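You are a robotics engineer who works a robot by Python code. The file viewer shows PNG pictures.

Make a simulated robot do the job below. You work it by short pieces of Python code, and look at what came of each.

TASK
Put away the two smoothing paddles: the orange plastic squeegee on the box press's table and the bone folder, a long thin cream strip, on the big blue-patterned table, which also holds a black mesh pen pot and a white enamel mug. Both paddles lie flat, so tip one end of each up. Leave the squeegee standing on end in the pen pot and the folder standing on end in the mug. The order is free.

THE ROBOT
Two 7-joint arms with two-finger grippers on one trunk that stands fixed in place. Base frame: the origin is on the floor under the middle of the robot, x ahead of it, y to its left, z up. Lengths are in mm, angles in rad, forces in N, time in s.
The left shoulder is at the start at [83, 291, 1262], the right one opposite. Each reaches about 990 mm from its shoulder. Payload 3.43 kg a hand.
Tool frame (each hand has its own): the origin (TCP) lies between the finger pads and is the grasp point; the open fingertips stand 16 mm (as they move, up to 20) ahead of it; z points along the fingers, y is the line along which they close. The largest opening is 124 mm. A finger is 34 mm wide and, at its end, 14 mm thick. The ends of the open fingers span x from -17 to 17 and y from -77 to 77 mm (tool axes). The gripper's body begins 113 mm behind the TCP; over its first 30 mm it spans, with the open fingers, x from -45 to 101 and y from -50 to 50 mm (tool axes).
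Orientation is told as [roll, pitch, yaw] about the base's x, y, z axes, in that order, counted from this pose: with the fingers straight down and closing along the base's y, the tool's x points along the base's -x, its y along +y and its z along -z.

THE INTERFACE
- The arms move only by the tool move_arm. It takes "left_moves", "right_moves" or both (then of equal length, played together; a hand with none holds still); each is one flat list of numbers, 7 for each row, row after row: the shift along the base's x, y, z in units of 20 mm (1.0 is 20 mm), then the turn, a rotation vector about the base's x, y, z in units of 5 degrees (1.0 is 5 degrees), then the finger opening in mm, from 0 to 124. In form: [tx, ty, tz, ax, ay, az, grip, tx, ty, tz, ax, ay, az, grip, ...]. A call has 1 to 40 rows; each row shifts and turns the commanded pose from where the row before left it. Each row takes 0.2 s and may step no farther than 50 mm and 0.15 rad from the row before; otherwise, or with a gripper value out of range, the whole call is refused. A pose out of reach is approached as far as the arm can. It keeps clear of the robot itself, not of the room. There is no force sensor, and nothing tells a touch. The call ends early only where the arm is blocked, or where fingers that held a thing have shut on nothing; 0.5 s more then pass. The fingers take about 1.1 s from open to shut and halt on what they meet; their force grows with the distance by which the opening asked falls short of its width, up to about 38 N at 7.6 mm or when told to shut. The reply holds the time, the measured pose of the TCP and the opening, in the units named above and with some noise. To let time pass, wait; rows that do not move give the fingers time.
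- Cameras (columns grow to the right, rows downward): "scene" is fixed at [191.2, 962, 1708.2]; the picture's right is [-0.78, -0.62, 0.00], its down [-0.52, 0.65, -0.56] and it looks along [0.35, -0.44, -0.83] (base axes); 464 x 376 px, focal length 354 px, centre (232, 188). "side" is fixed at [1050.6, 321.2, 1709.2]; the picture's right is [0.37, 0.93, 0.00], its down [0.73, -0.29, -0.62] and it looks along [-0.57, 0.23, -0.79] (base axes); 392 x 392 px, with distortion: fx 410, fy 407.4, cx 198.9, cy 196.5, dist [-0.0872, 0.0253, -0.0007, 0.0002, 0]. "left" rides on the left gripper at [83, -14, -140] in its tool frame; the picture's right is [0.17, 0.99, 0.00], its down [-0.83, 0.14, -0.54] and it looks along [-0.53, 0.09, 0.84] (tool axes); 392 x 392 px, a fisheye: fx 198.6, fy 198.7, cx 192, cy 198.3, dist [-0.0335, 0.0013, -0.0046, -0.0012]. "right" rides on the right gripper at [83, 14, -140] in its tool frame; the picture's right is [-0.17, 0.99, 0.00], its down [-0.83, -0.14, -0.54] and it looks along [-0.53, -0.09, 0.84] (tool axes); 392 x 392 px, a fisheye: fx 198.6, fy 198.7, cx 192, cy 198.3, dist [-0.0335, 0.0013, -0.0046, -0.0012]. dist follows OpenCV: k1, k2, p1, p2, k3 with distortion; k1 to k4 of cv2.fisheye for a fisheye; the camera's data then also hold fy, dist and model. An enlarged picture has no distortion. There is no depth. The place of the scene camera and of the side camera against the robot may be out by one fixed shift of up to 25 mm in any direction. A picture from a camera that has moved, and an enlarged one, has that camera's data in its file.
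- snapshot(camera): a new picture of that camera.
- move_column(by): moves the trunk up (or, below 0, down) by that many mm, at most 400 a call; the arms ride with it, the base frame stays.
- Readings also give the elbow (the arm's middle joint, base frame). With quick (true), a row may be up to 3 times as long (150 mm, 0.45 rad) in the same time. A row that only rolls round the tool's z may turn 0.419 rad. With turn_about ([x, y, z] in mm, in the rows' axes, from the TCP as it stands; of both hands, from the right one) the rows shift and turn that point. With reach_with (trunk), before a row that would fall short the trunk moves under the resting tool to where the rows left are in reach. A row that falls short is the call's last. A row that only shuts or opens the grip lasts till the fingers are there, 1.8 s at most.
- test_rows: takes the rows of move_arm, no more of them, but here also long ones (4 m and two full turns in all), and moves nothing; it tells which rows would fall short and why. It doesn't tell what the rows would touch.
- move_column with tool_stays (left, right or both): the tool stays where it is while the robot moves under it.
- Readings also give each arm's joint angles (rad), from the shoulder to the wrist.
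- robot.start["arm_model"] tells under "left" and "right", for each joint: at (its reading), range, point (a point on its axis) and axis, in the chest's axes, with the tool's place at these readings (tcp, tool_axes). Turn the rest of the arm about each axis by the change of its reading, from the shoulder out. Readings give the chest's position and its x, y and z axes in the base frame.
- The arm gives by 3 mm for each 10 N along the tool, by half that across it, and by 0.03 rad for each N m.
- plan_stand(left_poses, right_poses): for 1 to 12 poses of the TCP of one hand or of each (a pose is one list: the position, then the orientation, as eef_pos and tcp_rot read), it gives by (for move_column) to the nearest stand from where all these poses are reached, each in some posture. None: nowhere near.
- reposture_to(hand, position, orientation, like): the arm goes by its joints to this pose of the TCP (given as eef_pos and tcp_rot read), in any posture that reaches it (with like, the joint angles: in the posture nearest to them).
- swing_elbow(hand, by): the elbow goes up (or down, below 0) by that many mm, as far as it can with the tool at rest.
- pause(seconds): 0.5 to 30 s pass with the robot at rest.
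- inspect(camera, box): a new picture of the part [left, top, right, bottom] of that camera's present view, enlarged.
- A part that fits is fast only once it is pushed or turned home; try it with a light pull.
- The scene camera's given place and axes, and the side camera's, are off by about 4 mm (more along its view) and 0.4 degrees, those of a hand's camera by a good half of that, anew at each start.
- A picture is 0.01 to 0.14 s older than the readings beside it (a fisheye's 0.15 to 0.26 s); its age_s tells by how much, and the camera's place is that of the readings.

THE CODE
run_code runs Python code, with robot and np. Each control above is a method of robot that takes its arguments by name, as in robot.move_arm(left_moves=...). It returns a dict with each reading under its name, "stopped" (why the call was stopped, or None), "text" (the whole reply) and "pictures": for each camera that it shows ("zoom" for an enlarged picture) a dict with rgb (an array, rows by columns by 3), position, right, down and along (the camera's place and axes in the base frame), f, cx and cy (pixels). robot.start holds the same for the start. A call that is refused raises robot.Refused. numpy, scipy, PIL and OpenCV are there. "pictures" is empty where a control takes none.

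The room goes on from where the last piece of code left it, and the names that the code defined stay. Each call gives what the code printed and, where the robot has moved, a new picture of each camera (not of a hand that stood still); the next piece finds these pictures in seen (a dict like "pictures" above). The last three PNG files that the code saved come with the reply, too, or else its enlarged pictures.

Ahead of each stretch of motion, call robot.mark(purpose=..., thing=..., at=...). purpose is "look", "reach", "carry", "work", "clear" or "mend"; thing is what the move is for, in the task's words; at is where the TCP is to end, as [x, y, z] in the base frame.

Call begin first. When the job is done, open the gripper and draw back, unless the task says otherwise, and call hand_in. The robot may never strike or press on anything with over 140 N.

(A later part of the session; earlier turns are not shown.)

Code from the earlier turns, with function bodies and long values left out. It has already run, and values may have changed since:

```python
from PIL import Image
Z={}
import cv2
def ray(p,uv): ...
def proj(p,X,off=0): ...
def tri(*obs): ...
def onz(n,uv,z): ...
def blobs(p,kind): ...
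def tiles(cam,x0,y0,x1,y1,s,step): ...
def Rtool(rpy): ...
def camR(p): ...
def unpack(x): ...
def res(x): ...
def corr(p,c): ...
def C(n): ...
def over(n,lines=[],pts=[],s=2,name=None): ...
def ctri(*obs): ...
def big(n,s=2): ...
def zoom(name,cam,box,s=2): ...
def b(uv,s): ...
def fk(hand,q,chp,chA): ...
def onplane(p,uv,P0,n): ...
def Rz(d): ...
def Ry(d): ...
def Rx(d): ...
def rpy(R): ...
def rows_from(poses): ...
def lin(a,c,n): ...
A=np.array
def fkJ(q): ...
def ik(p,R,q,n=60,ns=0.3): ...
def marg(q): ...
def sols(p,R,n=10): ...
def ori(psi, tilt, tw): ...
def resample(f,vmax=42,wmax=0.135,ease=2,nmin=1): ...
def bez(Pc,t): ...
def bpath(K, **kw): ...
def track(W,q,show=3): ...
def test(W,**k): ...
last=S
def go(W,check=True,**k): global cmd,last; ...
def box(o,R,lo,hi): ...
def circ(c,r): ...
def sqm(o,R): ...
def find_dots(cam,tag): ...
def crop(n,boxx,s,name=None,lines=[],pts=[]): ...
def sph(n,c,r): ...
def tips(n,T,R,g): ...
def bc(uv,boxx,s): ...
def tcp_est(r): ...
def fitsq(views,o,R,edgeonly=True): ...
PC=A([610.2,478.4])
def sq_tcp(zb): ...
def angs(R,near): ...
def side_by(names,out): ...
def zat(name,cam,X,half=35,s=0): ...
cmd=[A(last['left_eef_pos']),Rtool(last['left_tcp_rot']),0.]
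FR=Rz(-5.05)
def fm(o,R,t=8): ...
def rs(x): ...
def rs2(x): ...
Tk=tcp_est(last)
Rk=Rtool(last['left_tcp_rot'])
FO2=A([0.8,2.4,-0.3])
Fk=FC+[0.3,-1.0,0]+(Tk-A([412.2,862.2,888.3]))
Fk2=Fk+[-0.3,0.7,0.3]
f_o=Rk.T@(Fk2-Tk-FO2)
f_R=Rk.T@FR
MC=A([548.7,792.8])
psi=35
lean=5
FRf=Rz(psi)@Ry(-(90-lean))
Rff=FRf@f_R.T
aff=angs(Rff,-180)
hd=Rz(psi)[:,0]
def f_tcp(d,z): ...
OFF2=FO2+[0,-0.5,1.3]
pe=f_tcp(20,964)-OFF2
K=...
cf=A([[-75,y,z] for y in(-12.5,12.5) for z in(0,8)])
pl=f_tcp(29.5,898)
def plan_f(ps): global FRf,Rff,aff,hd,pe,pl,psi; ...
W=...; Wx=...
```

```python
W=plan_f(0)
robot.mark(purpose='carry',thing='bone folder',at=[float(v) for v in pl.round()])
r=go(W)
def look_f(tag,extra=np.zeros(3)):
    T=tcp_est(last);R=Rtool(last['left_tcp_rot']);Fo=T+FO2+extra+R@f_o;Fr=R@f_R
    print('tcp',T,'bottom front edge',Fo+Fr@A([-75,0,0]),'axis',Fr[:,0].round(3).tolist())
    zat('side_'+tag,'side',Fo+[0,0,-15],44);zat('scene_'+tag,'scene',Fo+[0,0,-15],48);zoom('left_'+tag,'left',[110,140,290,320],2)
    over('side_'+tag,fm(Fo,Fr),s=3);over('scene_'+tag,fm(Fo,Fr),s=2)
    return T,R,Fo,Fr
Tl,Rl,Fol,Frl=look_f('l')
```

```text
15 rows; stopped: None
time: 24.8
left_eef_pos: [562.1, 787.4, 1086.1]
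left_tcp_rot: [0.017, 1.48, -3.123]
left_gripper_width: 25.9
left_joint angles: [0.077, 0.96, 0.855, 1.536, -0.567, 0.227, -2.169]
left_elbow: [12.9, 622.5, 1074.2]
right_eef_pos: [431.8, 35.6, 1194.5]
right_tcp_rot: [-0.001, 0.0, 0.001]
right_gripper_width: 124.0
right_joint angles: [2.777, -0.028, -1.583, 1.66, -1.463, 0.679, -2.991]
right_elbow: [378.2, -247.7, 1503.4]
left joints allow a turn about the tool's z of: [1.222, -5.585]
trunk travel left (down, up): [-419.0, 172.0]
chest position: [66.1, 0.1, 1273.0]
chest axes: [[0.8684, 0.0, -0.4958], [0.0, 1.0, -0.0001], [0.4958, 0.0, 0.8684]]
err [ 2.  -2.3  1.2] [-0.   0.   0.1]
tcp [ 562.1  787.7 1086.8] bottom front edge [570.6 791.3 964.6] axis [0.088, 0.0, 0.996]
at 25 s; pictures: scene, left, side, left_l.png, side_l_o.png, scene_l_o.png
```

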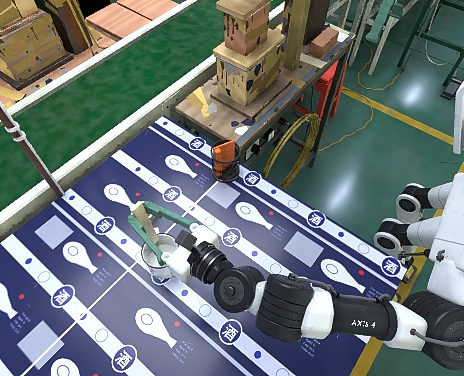

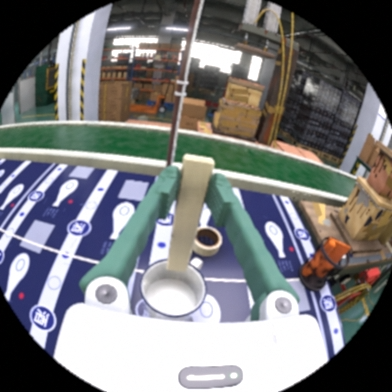

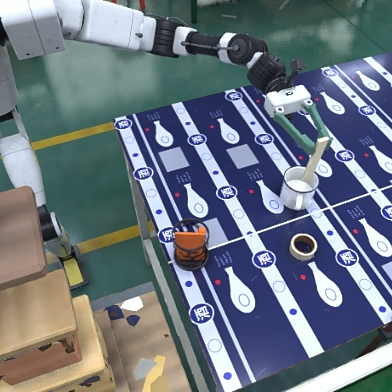

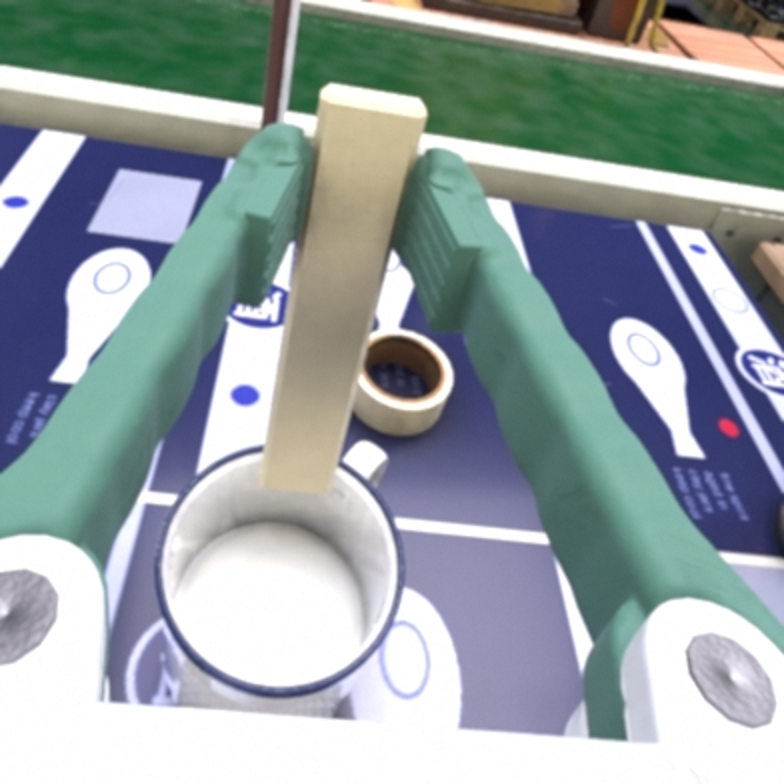

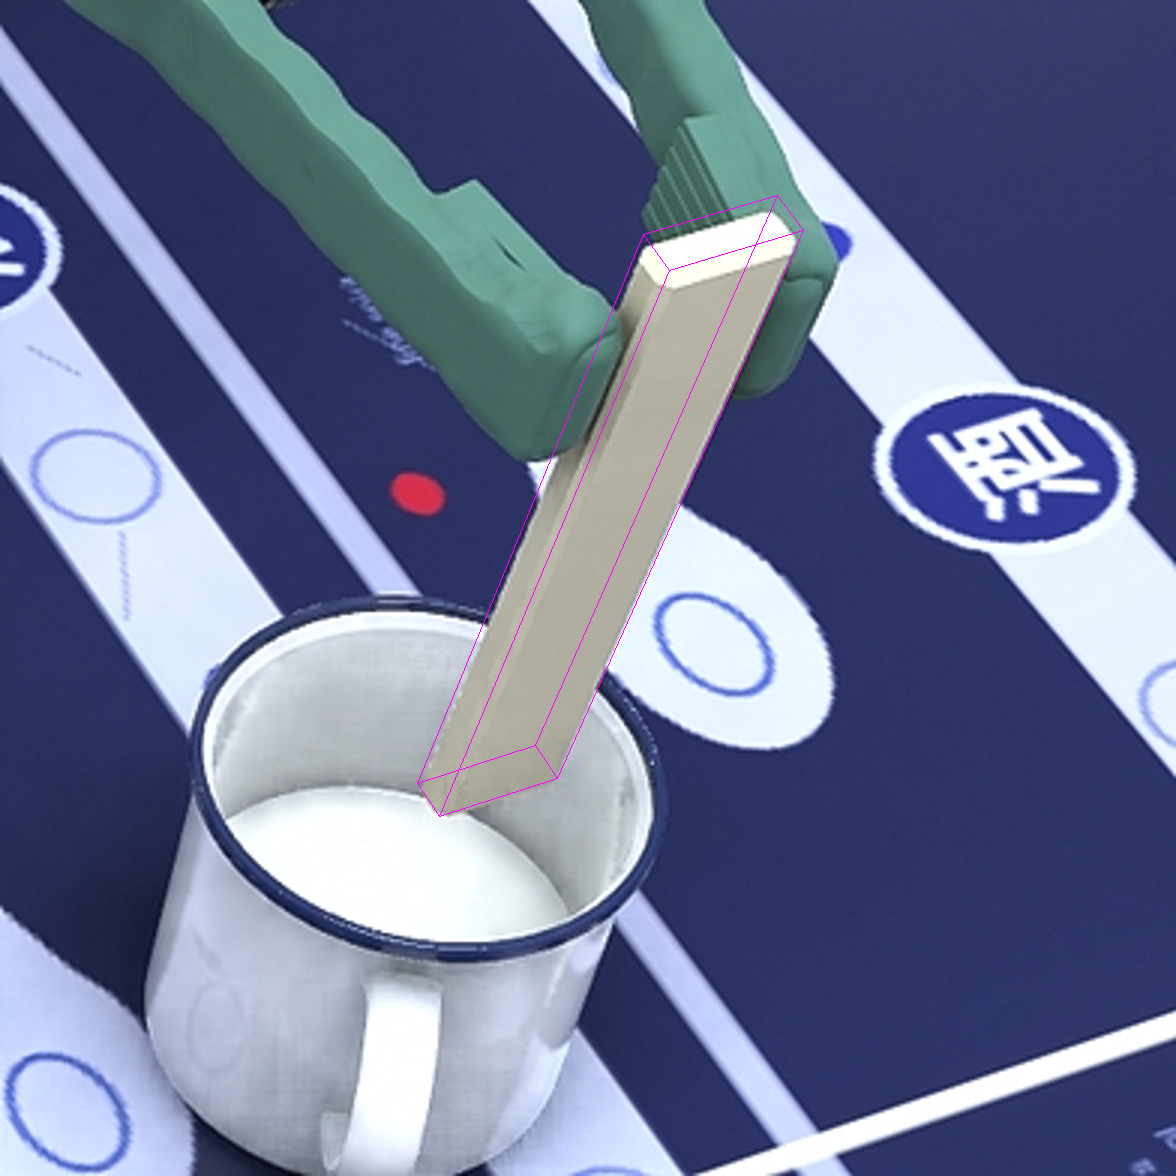

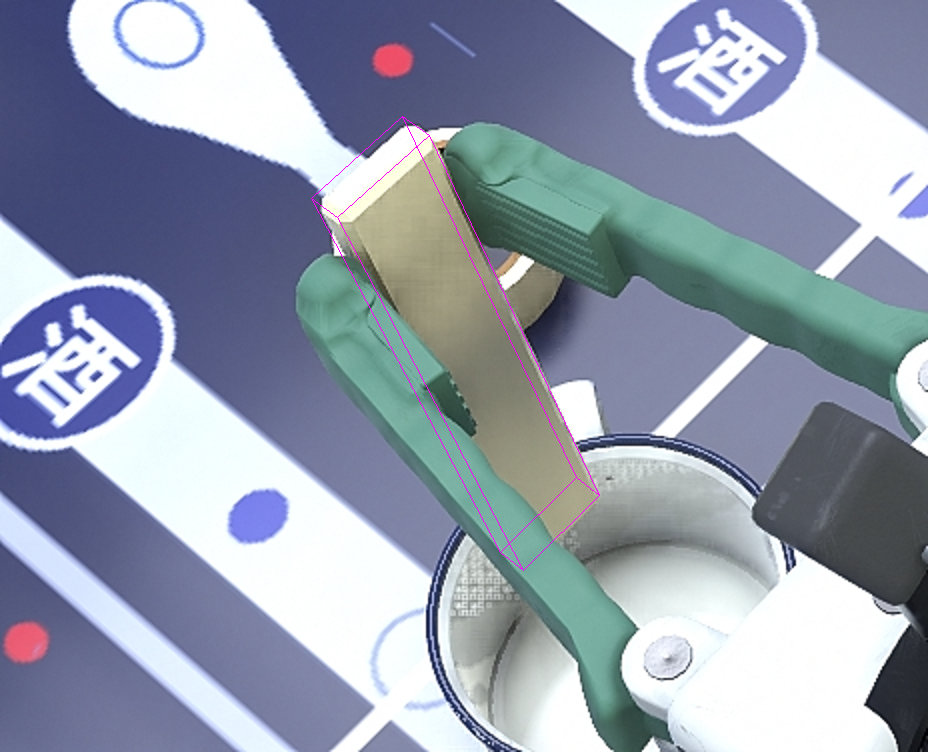

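```python
zoom('left_l2','left',[135,135,260,260],0)
c0=cmd[0].copy();p2=c0+[6.5,1.0,-66.5]
r=go(bpath([[*c0,*aff,0],[*(c0+[1,0.5,-35]),*aff,0],[*(p2+[0,0,12]),*aff,0],[*p2,*aff,0]],vmax=14,ease=2))
Tm_,Rm_,Fom,Frm=look_f('m2',A([0,0,-1.0]))
```

```text
7 rows; stopped: None
time: 26.5
left_eef_pos: [567.3, 791.1, 1020.0]
left_tcp_rot: [0.017, 1.477, -3.122]
left_gripper_width: 25.9
left_joint angles: [0.126, 0.925, 0.707, 1.429, -0.48, 0.304, -2.26]
left_elbow: [23.2, 613.0, 1052.6]
right_eef_pos: [432.0, 35.6, 1194.4]
right_tcp_rot: [0.001, 0.002, 0.001]
right_gripper_width: 124.0
right_joint angles: [2.777, -0.028, -1.583, 1.66, -1.463, 0.679, -2.991]
right_elbow: [380.2, -248.6, 1503.7]
left joints allow a turn about the tool's z of: [1.396, -5.934]
trunk travel left (down, up): [-419.0, 172.0]
chest position: [66.2, 0.0, 1272.9]
chest axes: [[0.8684, 0.0, -0.4959], [0.0, 1.0, 0.0], [0.4959, 0.0, 0.8684]]
err [0.7 0.4 1.6] [-0.   0.2  0.1]
tcp [ 567.4  791.  1020.5] bottom front edge [575.5 794.6 897.3] axis [0.091, 0.0, 0.996]
at 27 s; pictures: scene, left, side, left_m2.png, side_m2_o.png, scene_m2_o.png
```

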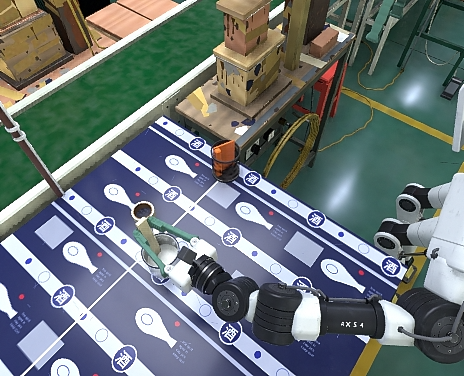

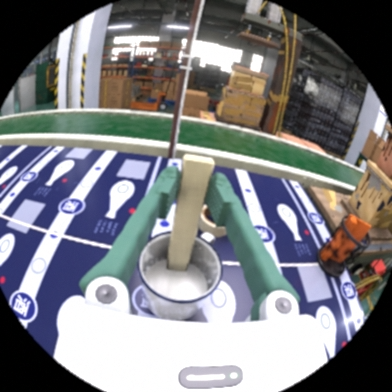

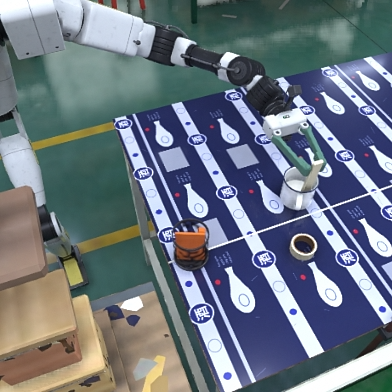

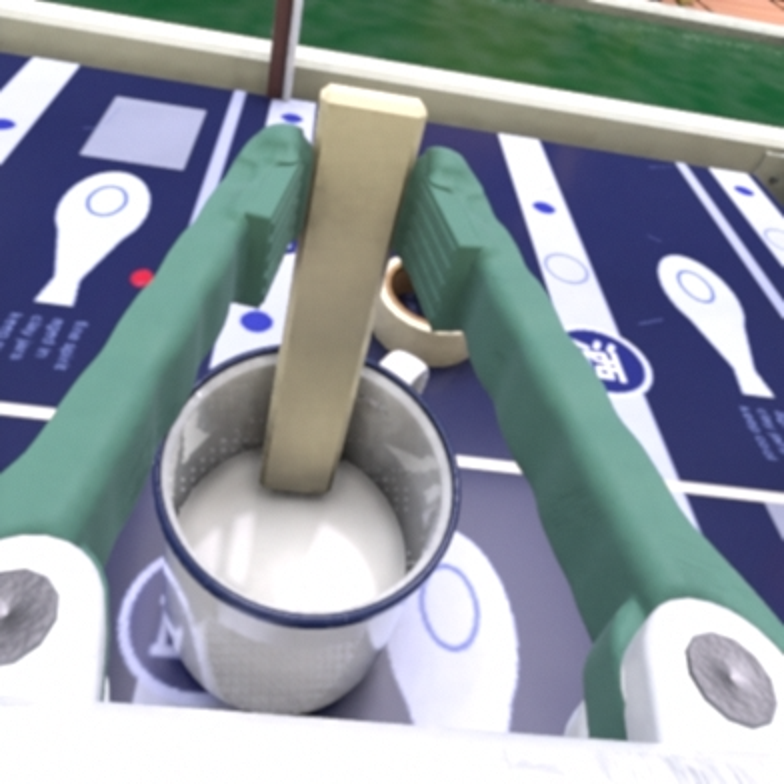

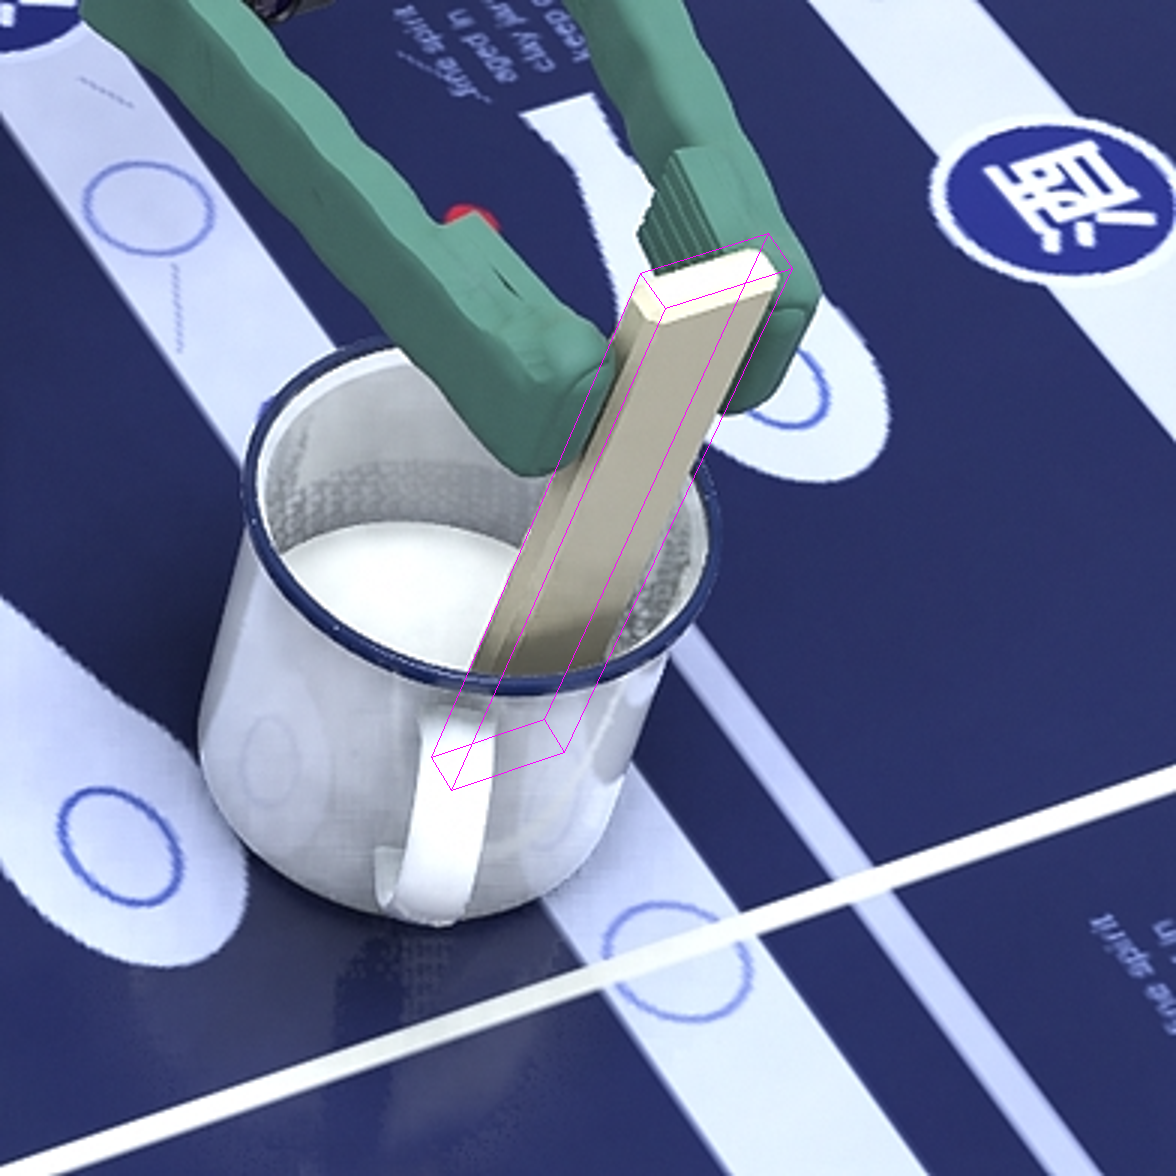

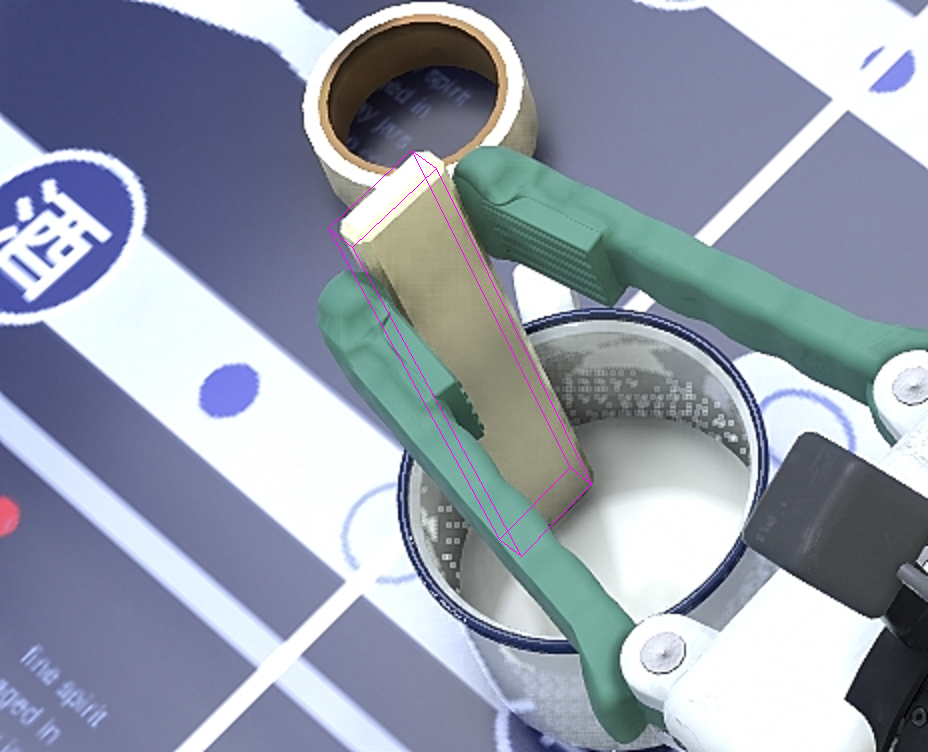

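```python
a=Image.fromarray(Z['left_l']['rgb']).crop((115,215,185,265)).resize((700,500),Image.BICUBIC);a.save('a.png')
c=Image.fromarray(Z['left_m2']['rgb']).crop((115,215,185,265)).resize((700,500),Image.BICUBIC);c.save('c.png');side_by(['a.png','c.png'],'cmp_bottom.png')
zoom('left_m3','left',[135,135,260,260],2);big('left_l2',2);side_by(['left_l2.png','left_m3.png'],'cmp_top.png')
zoom('left_m4','left',[148,232,214,298],2)
```

```text
at 27 s; pictures: cmp_bottom.png, cmp_top.png, left_m4.png
```

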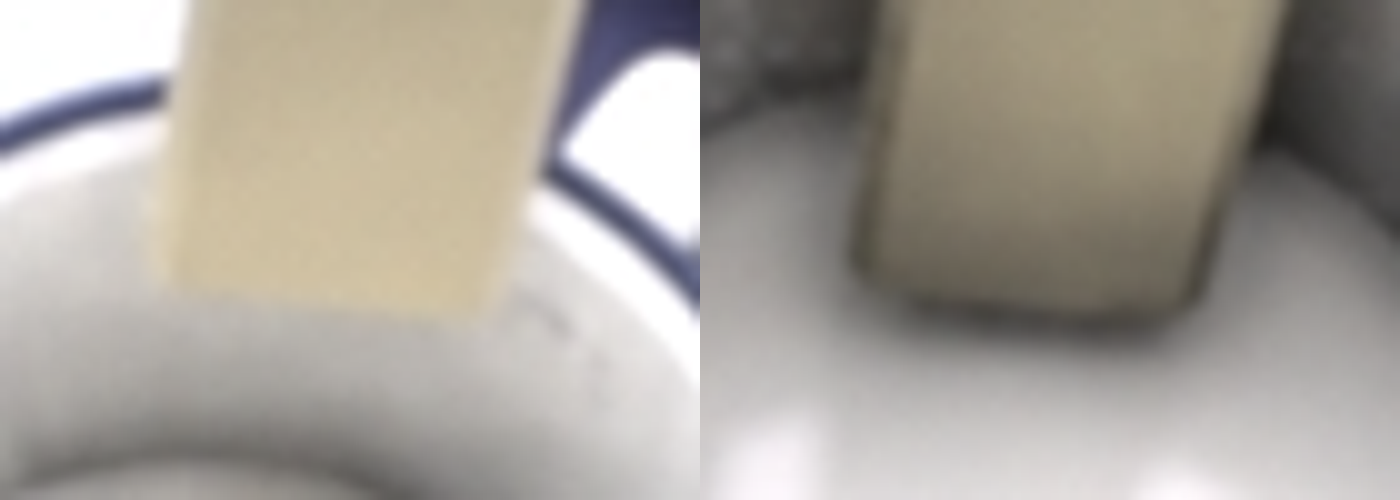

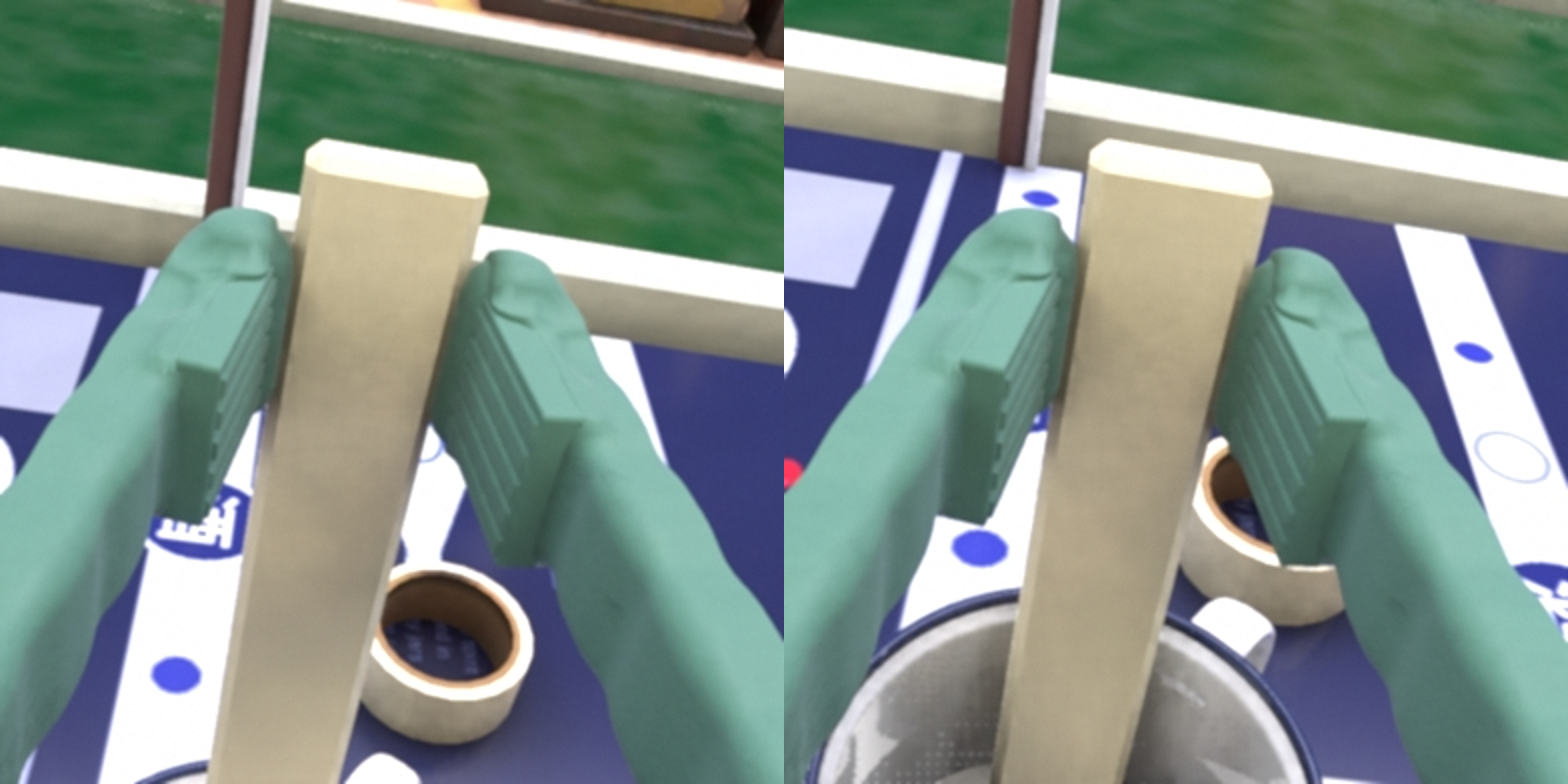

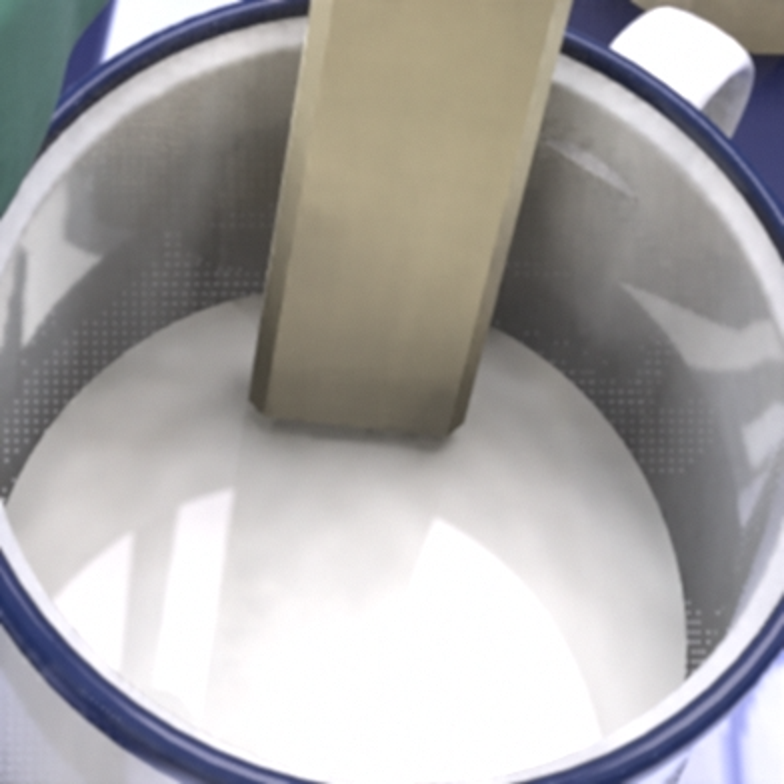

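```python
bx=[275,135,345,205]
zoom('side_n0','side',bx,0)
r=go([(cmd[0]+[1.5,0,-3.0],cmd[1],0.)])
print(tcp_est(last))
zoom('side_n1','side',bx,2);zoom('left_n4','left',[148,232,214,298],2);zoom('left_n3','left',[135,135,260,260],2)
def shift(n0,n1,bb,m=16):
    a=cv2.cvtColor(Z[n0]['rgb'],cv2.COLOR_RGB2GRAY);c=cv2.cvtColor(Z[n1]['rgb'],cv2.COLOR_RGB2GRAY);s=4
    a=cv2.resize(a,None,fx=s,fy=s,interpolation=cv2.INTER_CUBIC);c=cv2.resize(c,None,fx=s,fy=s,interpolation=cv2.INTER_CUBIC)
    x0,y0,x1,y1=[int(v)*s for v in bb];M=m*s
    R=cv2.matchTemplate(c[y0-M:y1+M,x0-M:x1+M],a[y0:y1,x0:x1],cv2.TM_CCOEFF_NORMED);_,mx,_,l=cv2.minMaxLoc(R)
    return (A(l)-M)/s,round(mx,3)
top=Fom+Frm@A([75,0,4]);pc=C('side_n0');u,v=proj(pc,top)[0]
print('top moved',shift('side_n0','side_n1',(u-32,v-14,u+28,v+28)),'if free',proj(pc,top+[1.5,0,-3])[0]-[u,v],'x only',proj(pc,top+[1.5,0,0])[0]-[u,v])
print('in hand',shift('left_m3','left_n3',(155,75,240,110)))
```

```text
1 rows; stopped: None
time: 27.0
left_eef_pos: [568.7, 791.2, 1017.6]
left_tcp_rot: [0.017, 1.477, -3.124]
left_gripper_width: 25.9
left_joint angles: [0.133, 0.923, 0.695, 1.422, -0.476, 0.307, -2.264]
left_elbow: [26.7, 608.8, 1053.6]
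right_eef_pos: [432.0, 35.7, 1194.3]
right_tcp_rot: [0.001, 0.002, 0.001]
right_gripper_width: 124.0
right_joint angles: [2.777, -0.028, -1.583, 1.66, -1.463, 0.679, -2.991]
right_elbow: [380.2, -248.6, 1503.7]
left joints allow a turn about the tool's z of: [1.396, -5.934]
trunk travel left (down, up): [-419.0, 172.0]
chest position: [66.3, 0.0, 1272.9]
chest axes: [[0.8683, 0.0, -0.496], [0.0, 1.0, 0.0], [0.496, 0.0, 0.8683]]
err [0.6 0.5 2.2] [-0.   0.2  0. ]
[ 568.8  790.7 1017.1]
top moved (array([-0.8,  7. ]), 0.997) if free [0.3 7.6] x only [2.  2.5]
in hand (array([-0.5, -0.2]), 0.989)
at 27 s; pictures: scene, left, side, side_n1.png, left_n4.png, left_n3.png
```

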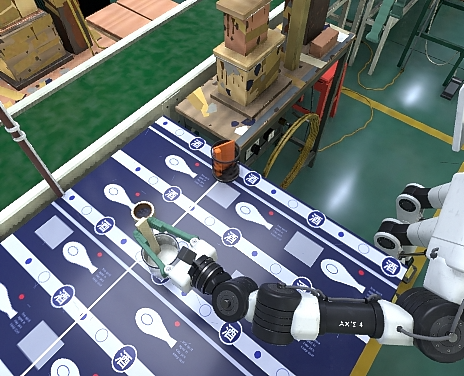

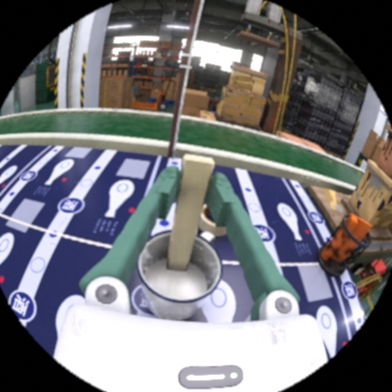

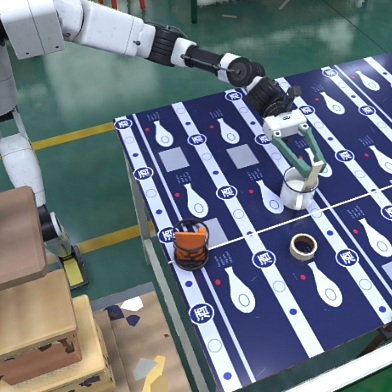

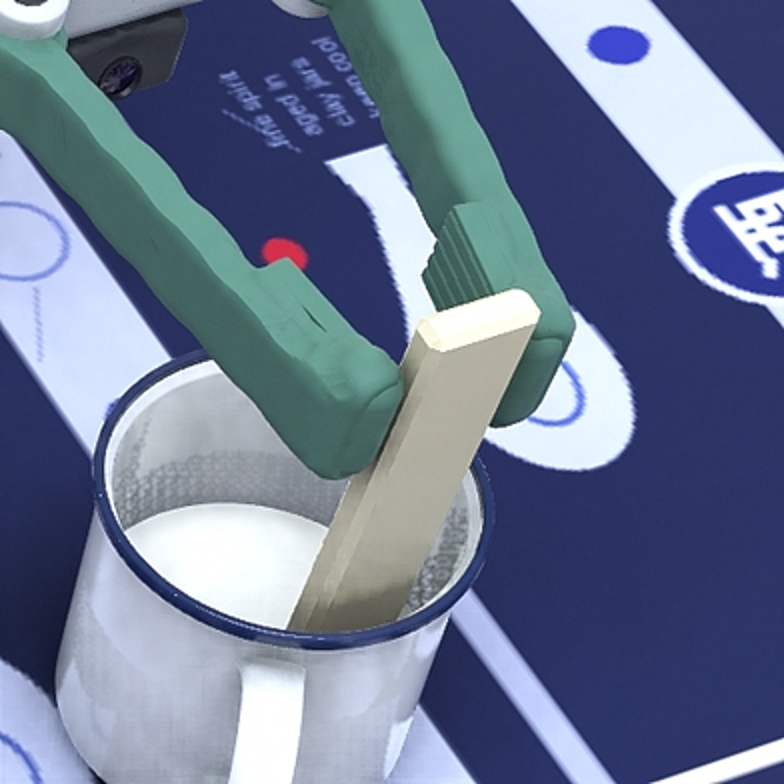

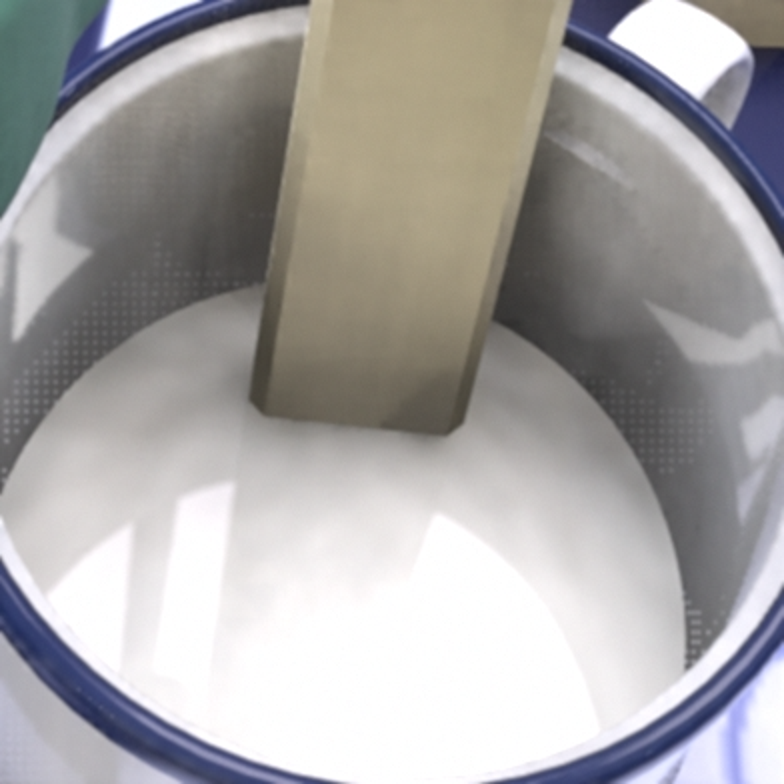

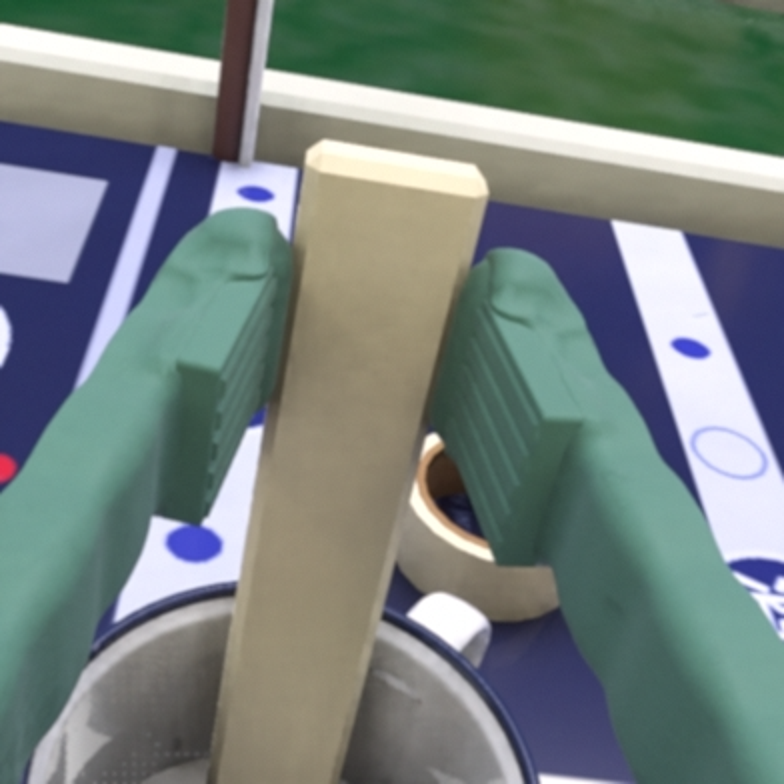

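```python
c0=cmd[0].copy();dv=A([-2.5,0,-17.])
robot.mark(purpose='carry',thing='bone folder',at=[566,791,997])
r=go(lin(tuple(cmd),(c0+dv*0.75,cmd[1],0.),2)+[(c0+dv,cmd[1],0.)])
print(tcp_est(last))
zoom('side_n2','side',bx,2);zoom('left_o4','left',[148,222,214,288],2);zoom('left_o3','left',[135,135,260,260],2)
top=top+[1.3,0,-3];u,v=proj(pc,top)[0]
print('top moved',shift('side_n1','side_n2',(u-32,v-14,u+28,v+28),40),'if free',proj(pc,top+dv)[0]-[u,v])
print('in hand',shift('left_n3','left_o3',(155,75,240,110)))
T=tcp_est(last);R=Rtool(last['left_tcp_rot']);print('bottom',T+FO2+[0,-1,-1.5]+R@(f_o+f_R@A([-75,0,0])))
```

```text
3 rows; stopped: None
time: 27.9
left_eef_pos: [563.8, 790.2, 999.5]
left_tcp_rot: [0.018, 1.476, -3.121]
left_gripper_width: 25.9
left_joint angles: [0.136, 0.911, 0.668, 1.396, -0.457, 0.332, -2.286]
left_elbow: [25.9, 607.3, 1051.4]
right_eef_pos: [431.9, 35.6, 1194.4]
right_tcp_rot: [0.001, 0.002, 0.001]
right_gripper_width: 124.0
right_joint angles: [2.777, -0.028, -1.583, 1.66, -1.463, 0.679, -2.991]
right_elbow: [380.2, -248.6, 1503.7]
left joints allow a turn about the tool's z of: [1.571, -5.934]
trunk travel left (down, up): [-419.0, 172.0]
chest position: [66.2, 0.0, 1272.9]
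chest axes: [[0.8684, 0.0, -0.4959], [0.0, 1.0, 0.0], [0.4959, 0.0, 0.8684]]
err [-1.8 -0.5  1.1] [-0.   0.3  0.1]
[564.8 790.5 999.4]
top moved (array([-12. ,  24.5]), 0.907) if free [-12.9  24.1]
in hand (array([-0.2,  0.2]), 0.979)
bottom [572.9 793.1 875.7]
at 28 s; pictures: scene, left, side, side_n2.png, left_o4.png, left_o3.png
```

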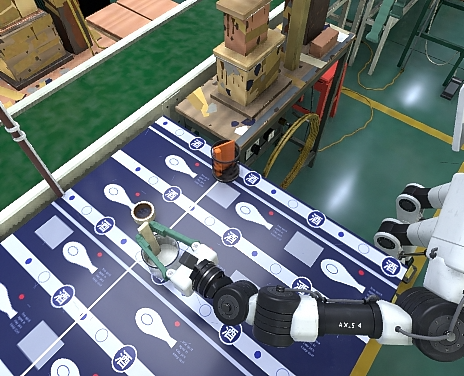

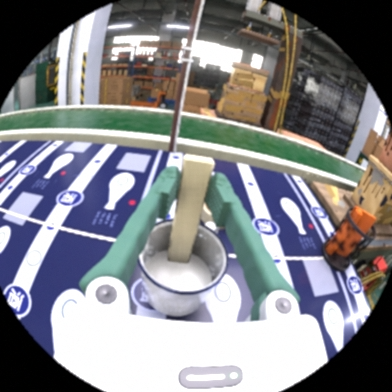

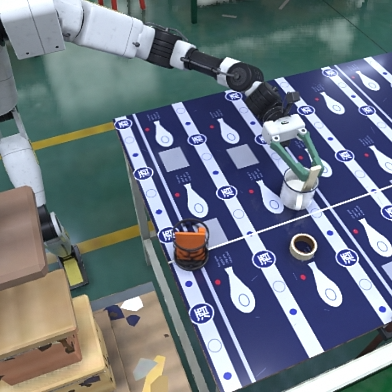

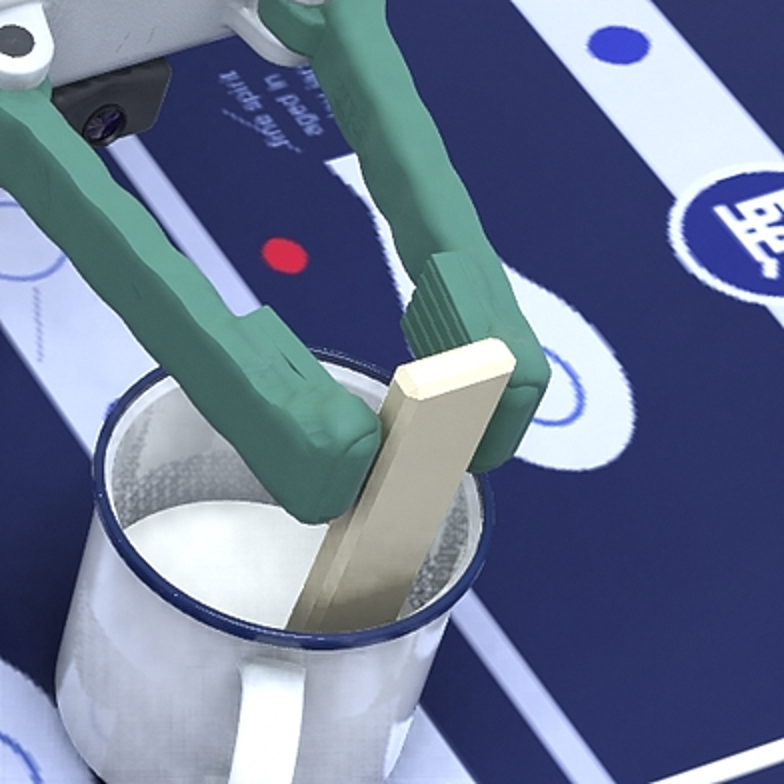

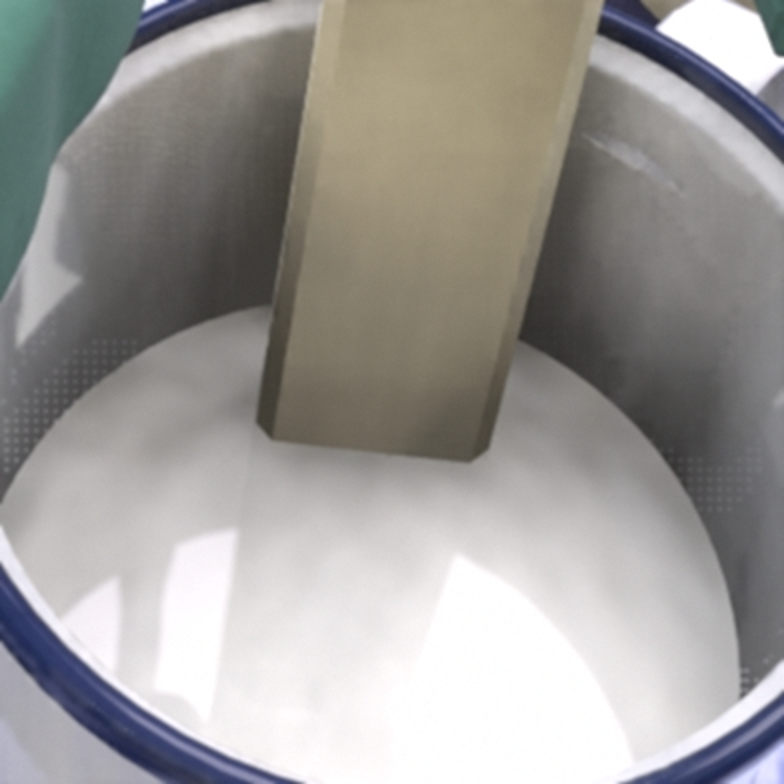

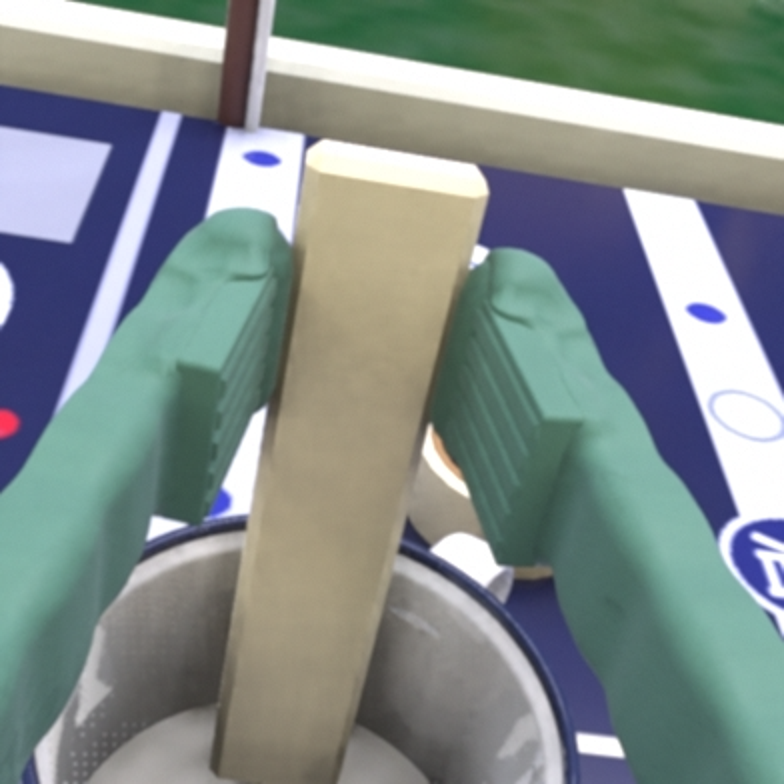

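```python
r=go([(cmd[0]+[0.5,0,-3.5],cmd[1],0.)])
robot.mark(purpose='clear',thing='bone folder',at=[470,770,1075])
r=go([(cmd[0],cmd[1],50.)],check=False)
zoom('side_q','side',bx,2);zoom('left_q','left',[110,140,290,320],2);zat('scene_q','scene',A([570,793,950.]),48,2)
```

```text
1 rows; stopped: None
time: 28.4
left_eef_pos: [566.3, 791.4, 997.2]
left_tcp_rot: [0.021, 1.474, -3.117]
left_gripper_width: 25.9
left_joint angles: [0.145, 0.911, 0.658, 1.389, -0.454, 0.335, -2.29]
left_elbow: [27.6, 604.7, 1049.2]
right_eef_pos: [431.9, 35.6, 1194.4]
right_tcp_rot: [0.001, 0.002, 0.001]
right_gripper_width: 124.0
right_joint angles: [2.777, -0.028, -1.583, 1.66, -1.463, 0.679, -2.991]
right_elbow: [380.2, -248.6, 1503.7]
left joints allow a turn about the tool's z of: [1.92, -5.934]
trunk travel left (down, up): [-419.0, 172.0]
chest position: [66.1, 0.0, 1273.0]
chest axes: [[0.8684, 0.0001, -0.4958], [-0.0001, 1.0, 0.0], [0.4958, 0.0, 0.8684]]
err [0.2 0.7 2.3] [-0.   0.4  0.2]
1 rows; stopped: None
time: 29.2
left_eef_pos: [567.2, 790.8, 996.8]
left_tcp_rot: [0.014, 1.476, -3.125]
left_gripper_width: 50.1
left_joint angles: [0.145, 0.911, 0.656, 1.388, -0.452, 0.335, -2.292]
left_elbow: [27.6, 604.7, 1049.2]
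right_eef_pos: [431.9, 35.6, 1194.4]
right_tcp_rot: [0.001, 0.002, 0.001]
right_gripper_width: 124.0
right_joint angles: [2.777, -0.028, -1.583, 1.66, -1.463, 0.679, -2.991]
right_elbow: [380.2, -248.6, 1503.7]
left joints allow a turn about the tool's z of: [1.92, -5.934]
trunk travel left (down, up): [-419.0, 172.0]
chest position: [66.1, -0.1, 1273.0]
chest axes: [[0.8684, 0.0, -0.4958], [0.0, 1.0, 0.0], [0.4958, 0.0, 0.8684]]
err [1.1 0.1 1.9] [0.  0.3 0.1]
at 29 s; pictures: scene, left, side, side_q.png, left_q.png, scene_q.png
```

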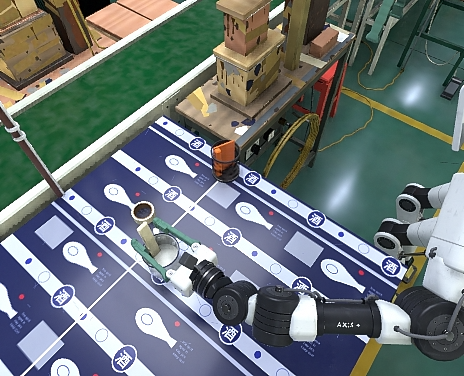

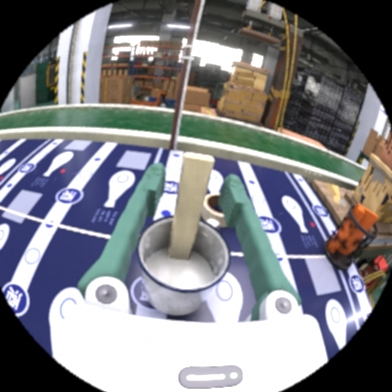

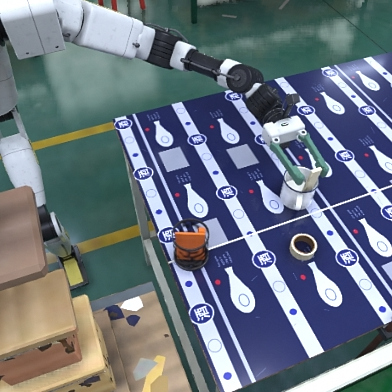

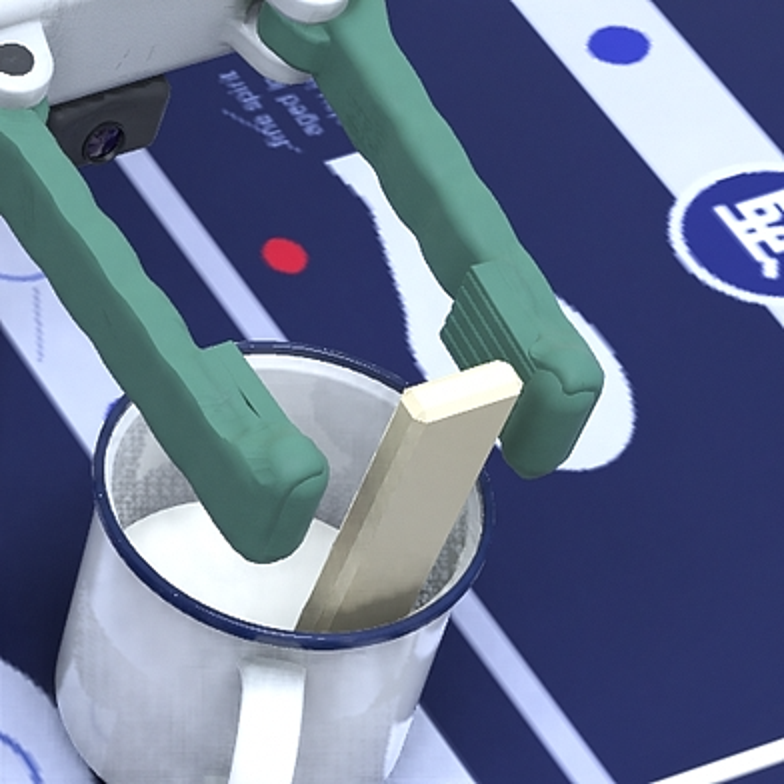

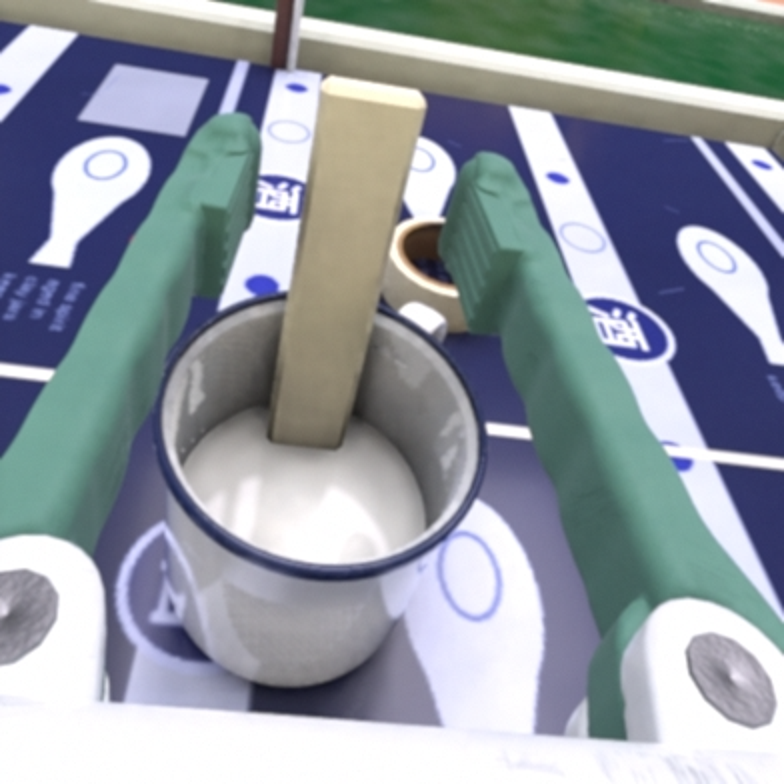

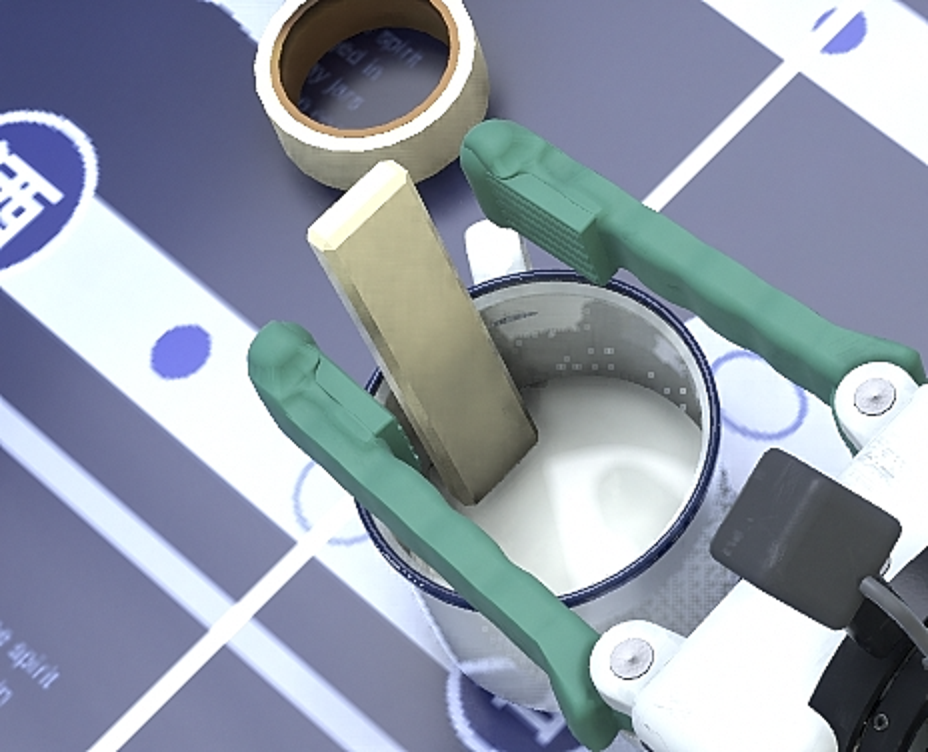

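```python
c0=cmd[0].copy();pe2=c0+[-95,-10,95]
robot.mark(purpose='clear',thing='bone folder',at=[float(v) for v in pe2.round()])
r=go(bpath([[*c0,*aff,50],[*(c0+[-55,0,35]),aff[0],aff[1]-3,aff[2],80],[*pe2,aff[0],aff[1]-10,aff[2],124]]))
zoom('side_r','side',bx,2);zat('scene_r','scene',A([570,793,950.]),48,2);side_by(['side_r.png','scene_r.png'],'mug_end.png')
zat('side_s','side',A([*PC,935]),38,2);zat('scene_s','scene',A([*PC,935]),42,2);side_by(['side_s.png','scene_s.png'],'pot_end.png')
print('folder top since release',shift('side_q','side_r',(205,185,245,215),30))
print('squeegee since landing',shift('side_f2','side_s',(110,125,275,190),16))
```

```text
6 rows; stopped: None
time: 30.9
left_eef_pos: [471.4, 779.2, 1090.1]
left_tcp_rot: [0.001, 1.303, -3.141]
left_gripper_width: 123.7
left_joint angles: [-0.243, 0.909, 1.197, 1.714, -0.771, 0.192, -2.066]
left_elbow: [-52.4, 611.7, 1101.5]
right_eef_pos: [431.9, 35.6, 1194.3]
right_tcp_rot: [0.001, 0.002, 0.001]
right_gripper_width: 124.0
right_joint angles: [2.773, -0.028, -1.585, 1.662, -1.463, 0.679, -2.99]
right_elbow: [381.8, -247.0, 1506.1]
left joints allow a turn about the tool's z of: [1.222, -5.236]
trunk travel left (down, up): [-419.0, 172.0]
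chest position: [66.0, 0.0, 1273.9]
chest axes: [[0.8689, 0.0001, -0.495], [-0.0001, 1.0, 0.0], [0.495, 0.0, 0.8689]]
err [ 0.3 -1.5  0.2] [ 0.1  0.2 -0. ]
folder top since release (array([0., 0.]), 0.994)
squeegee since landing (array([0., 0.]), 0.995)
at 31 s; pictures: scene, left, side, mug_end.png, pot_end.png
```

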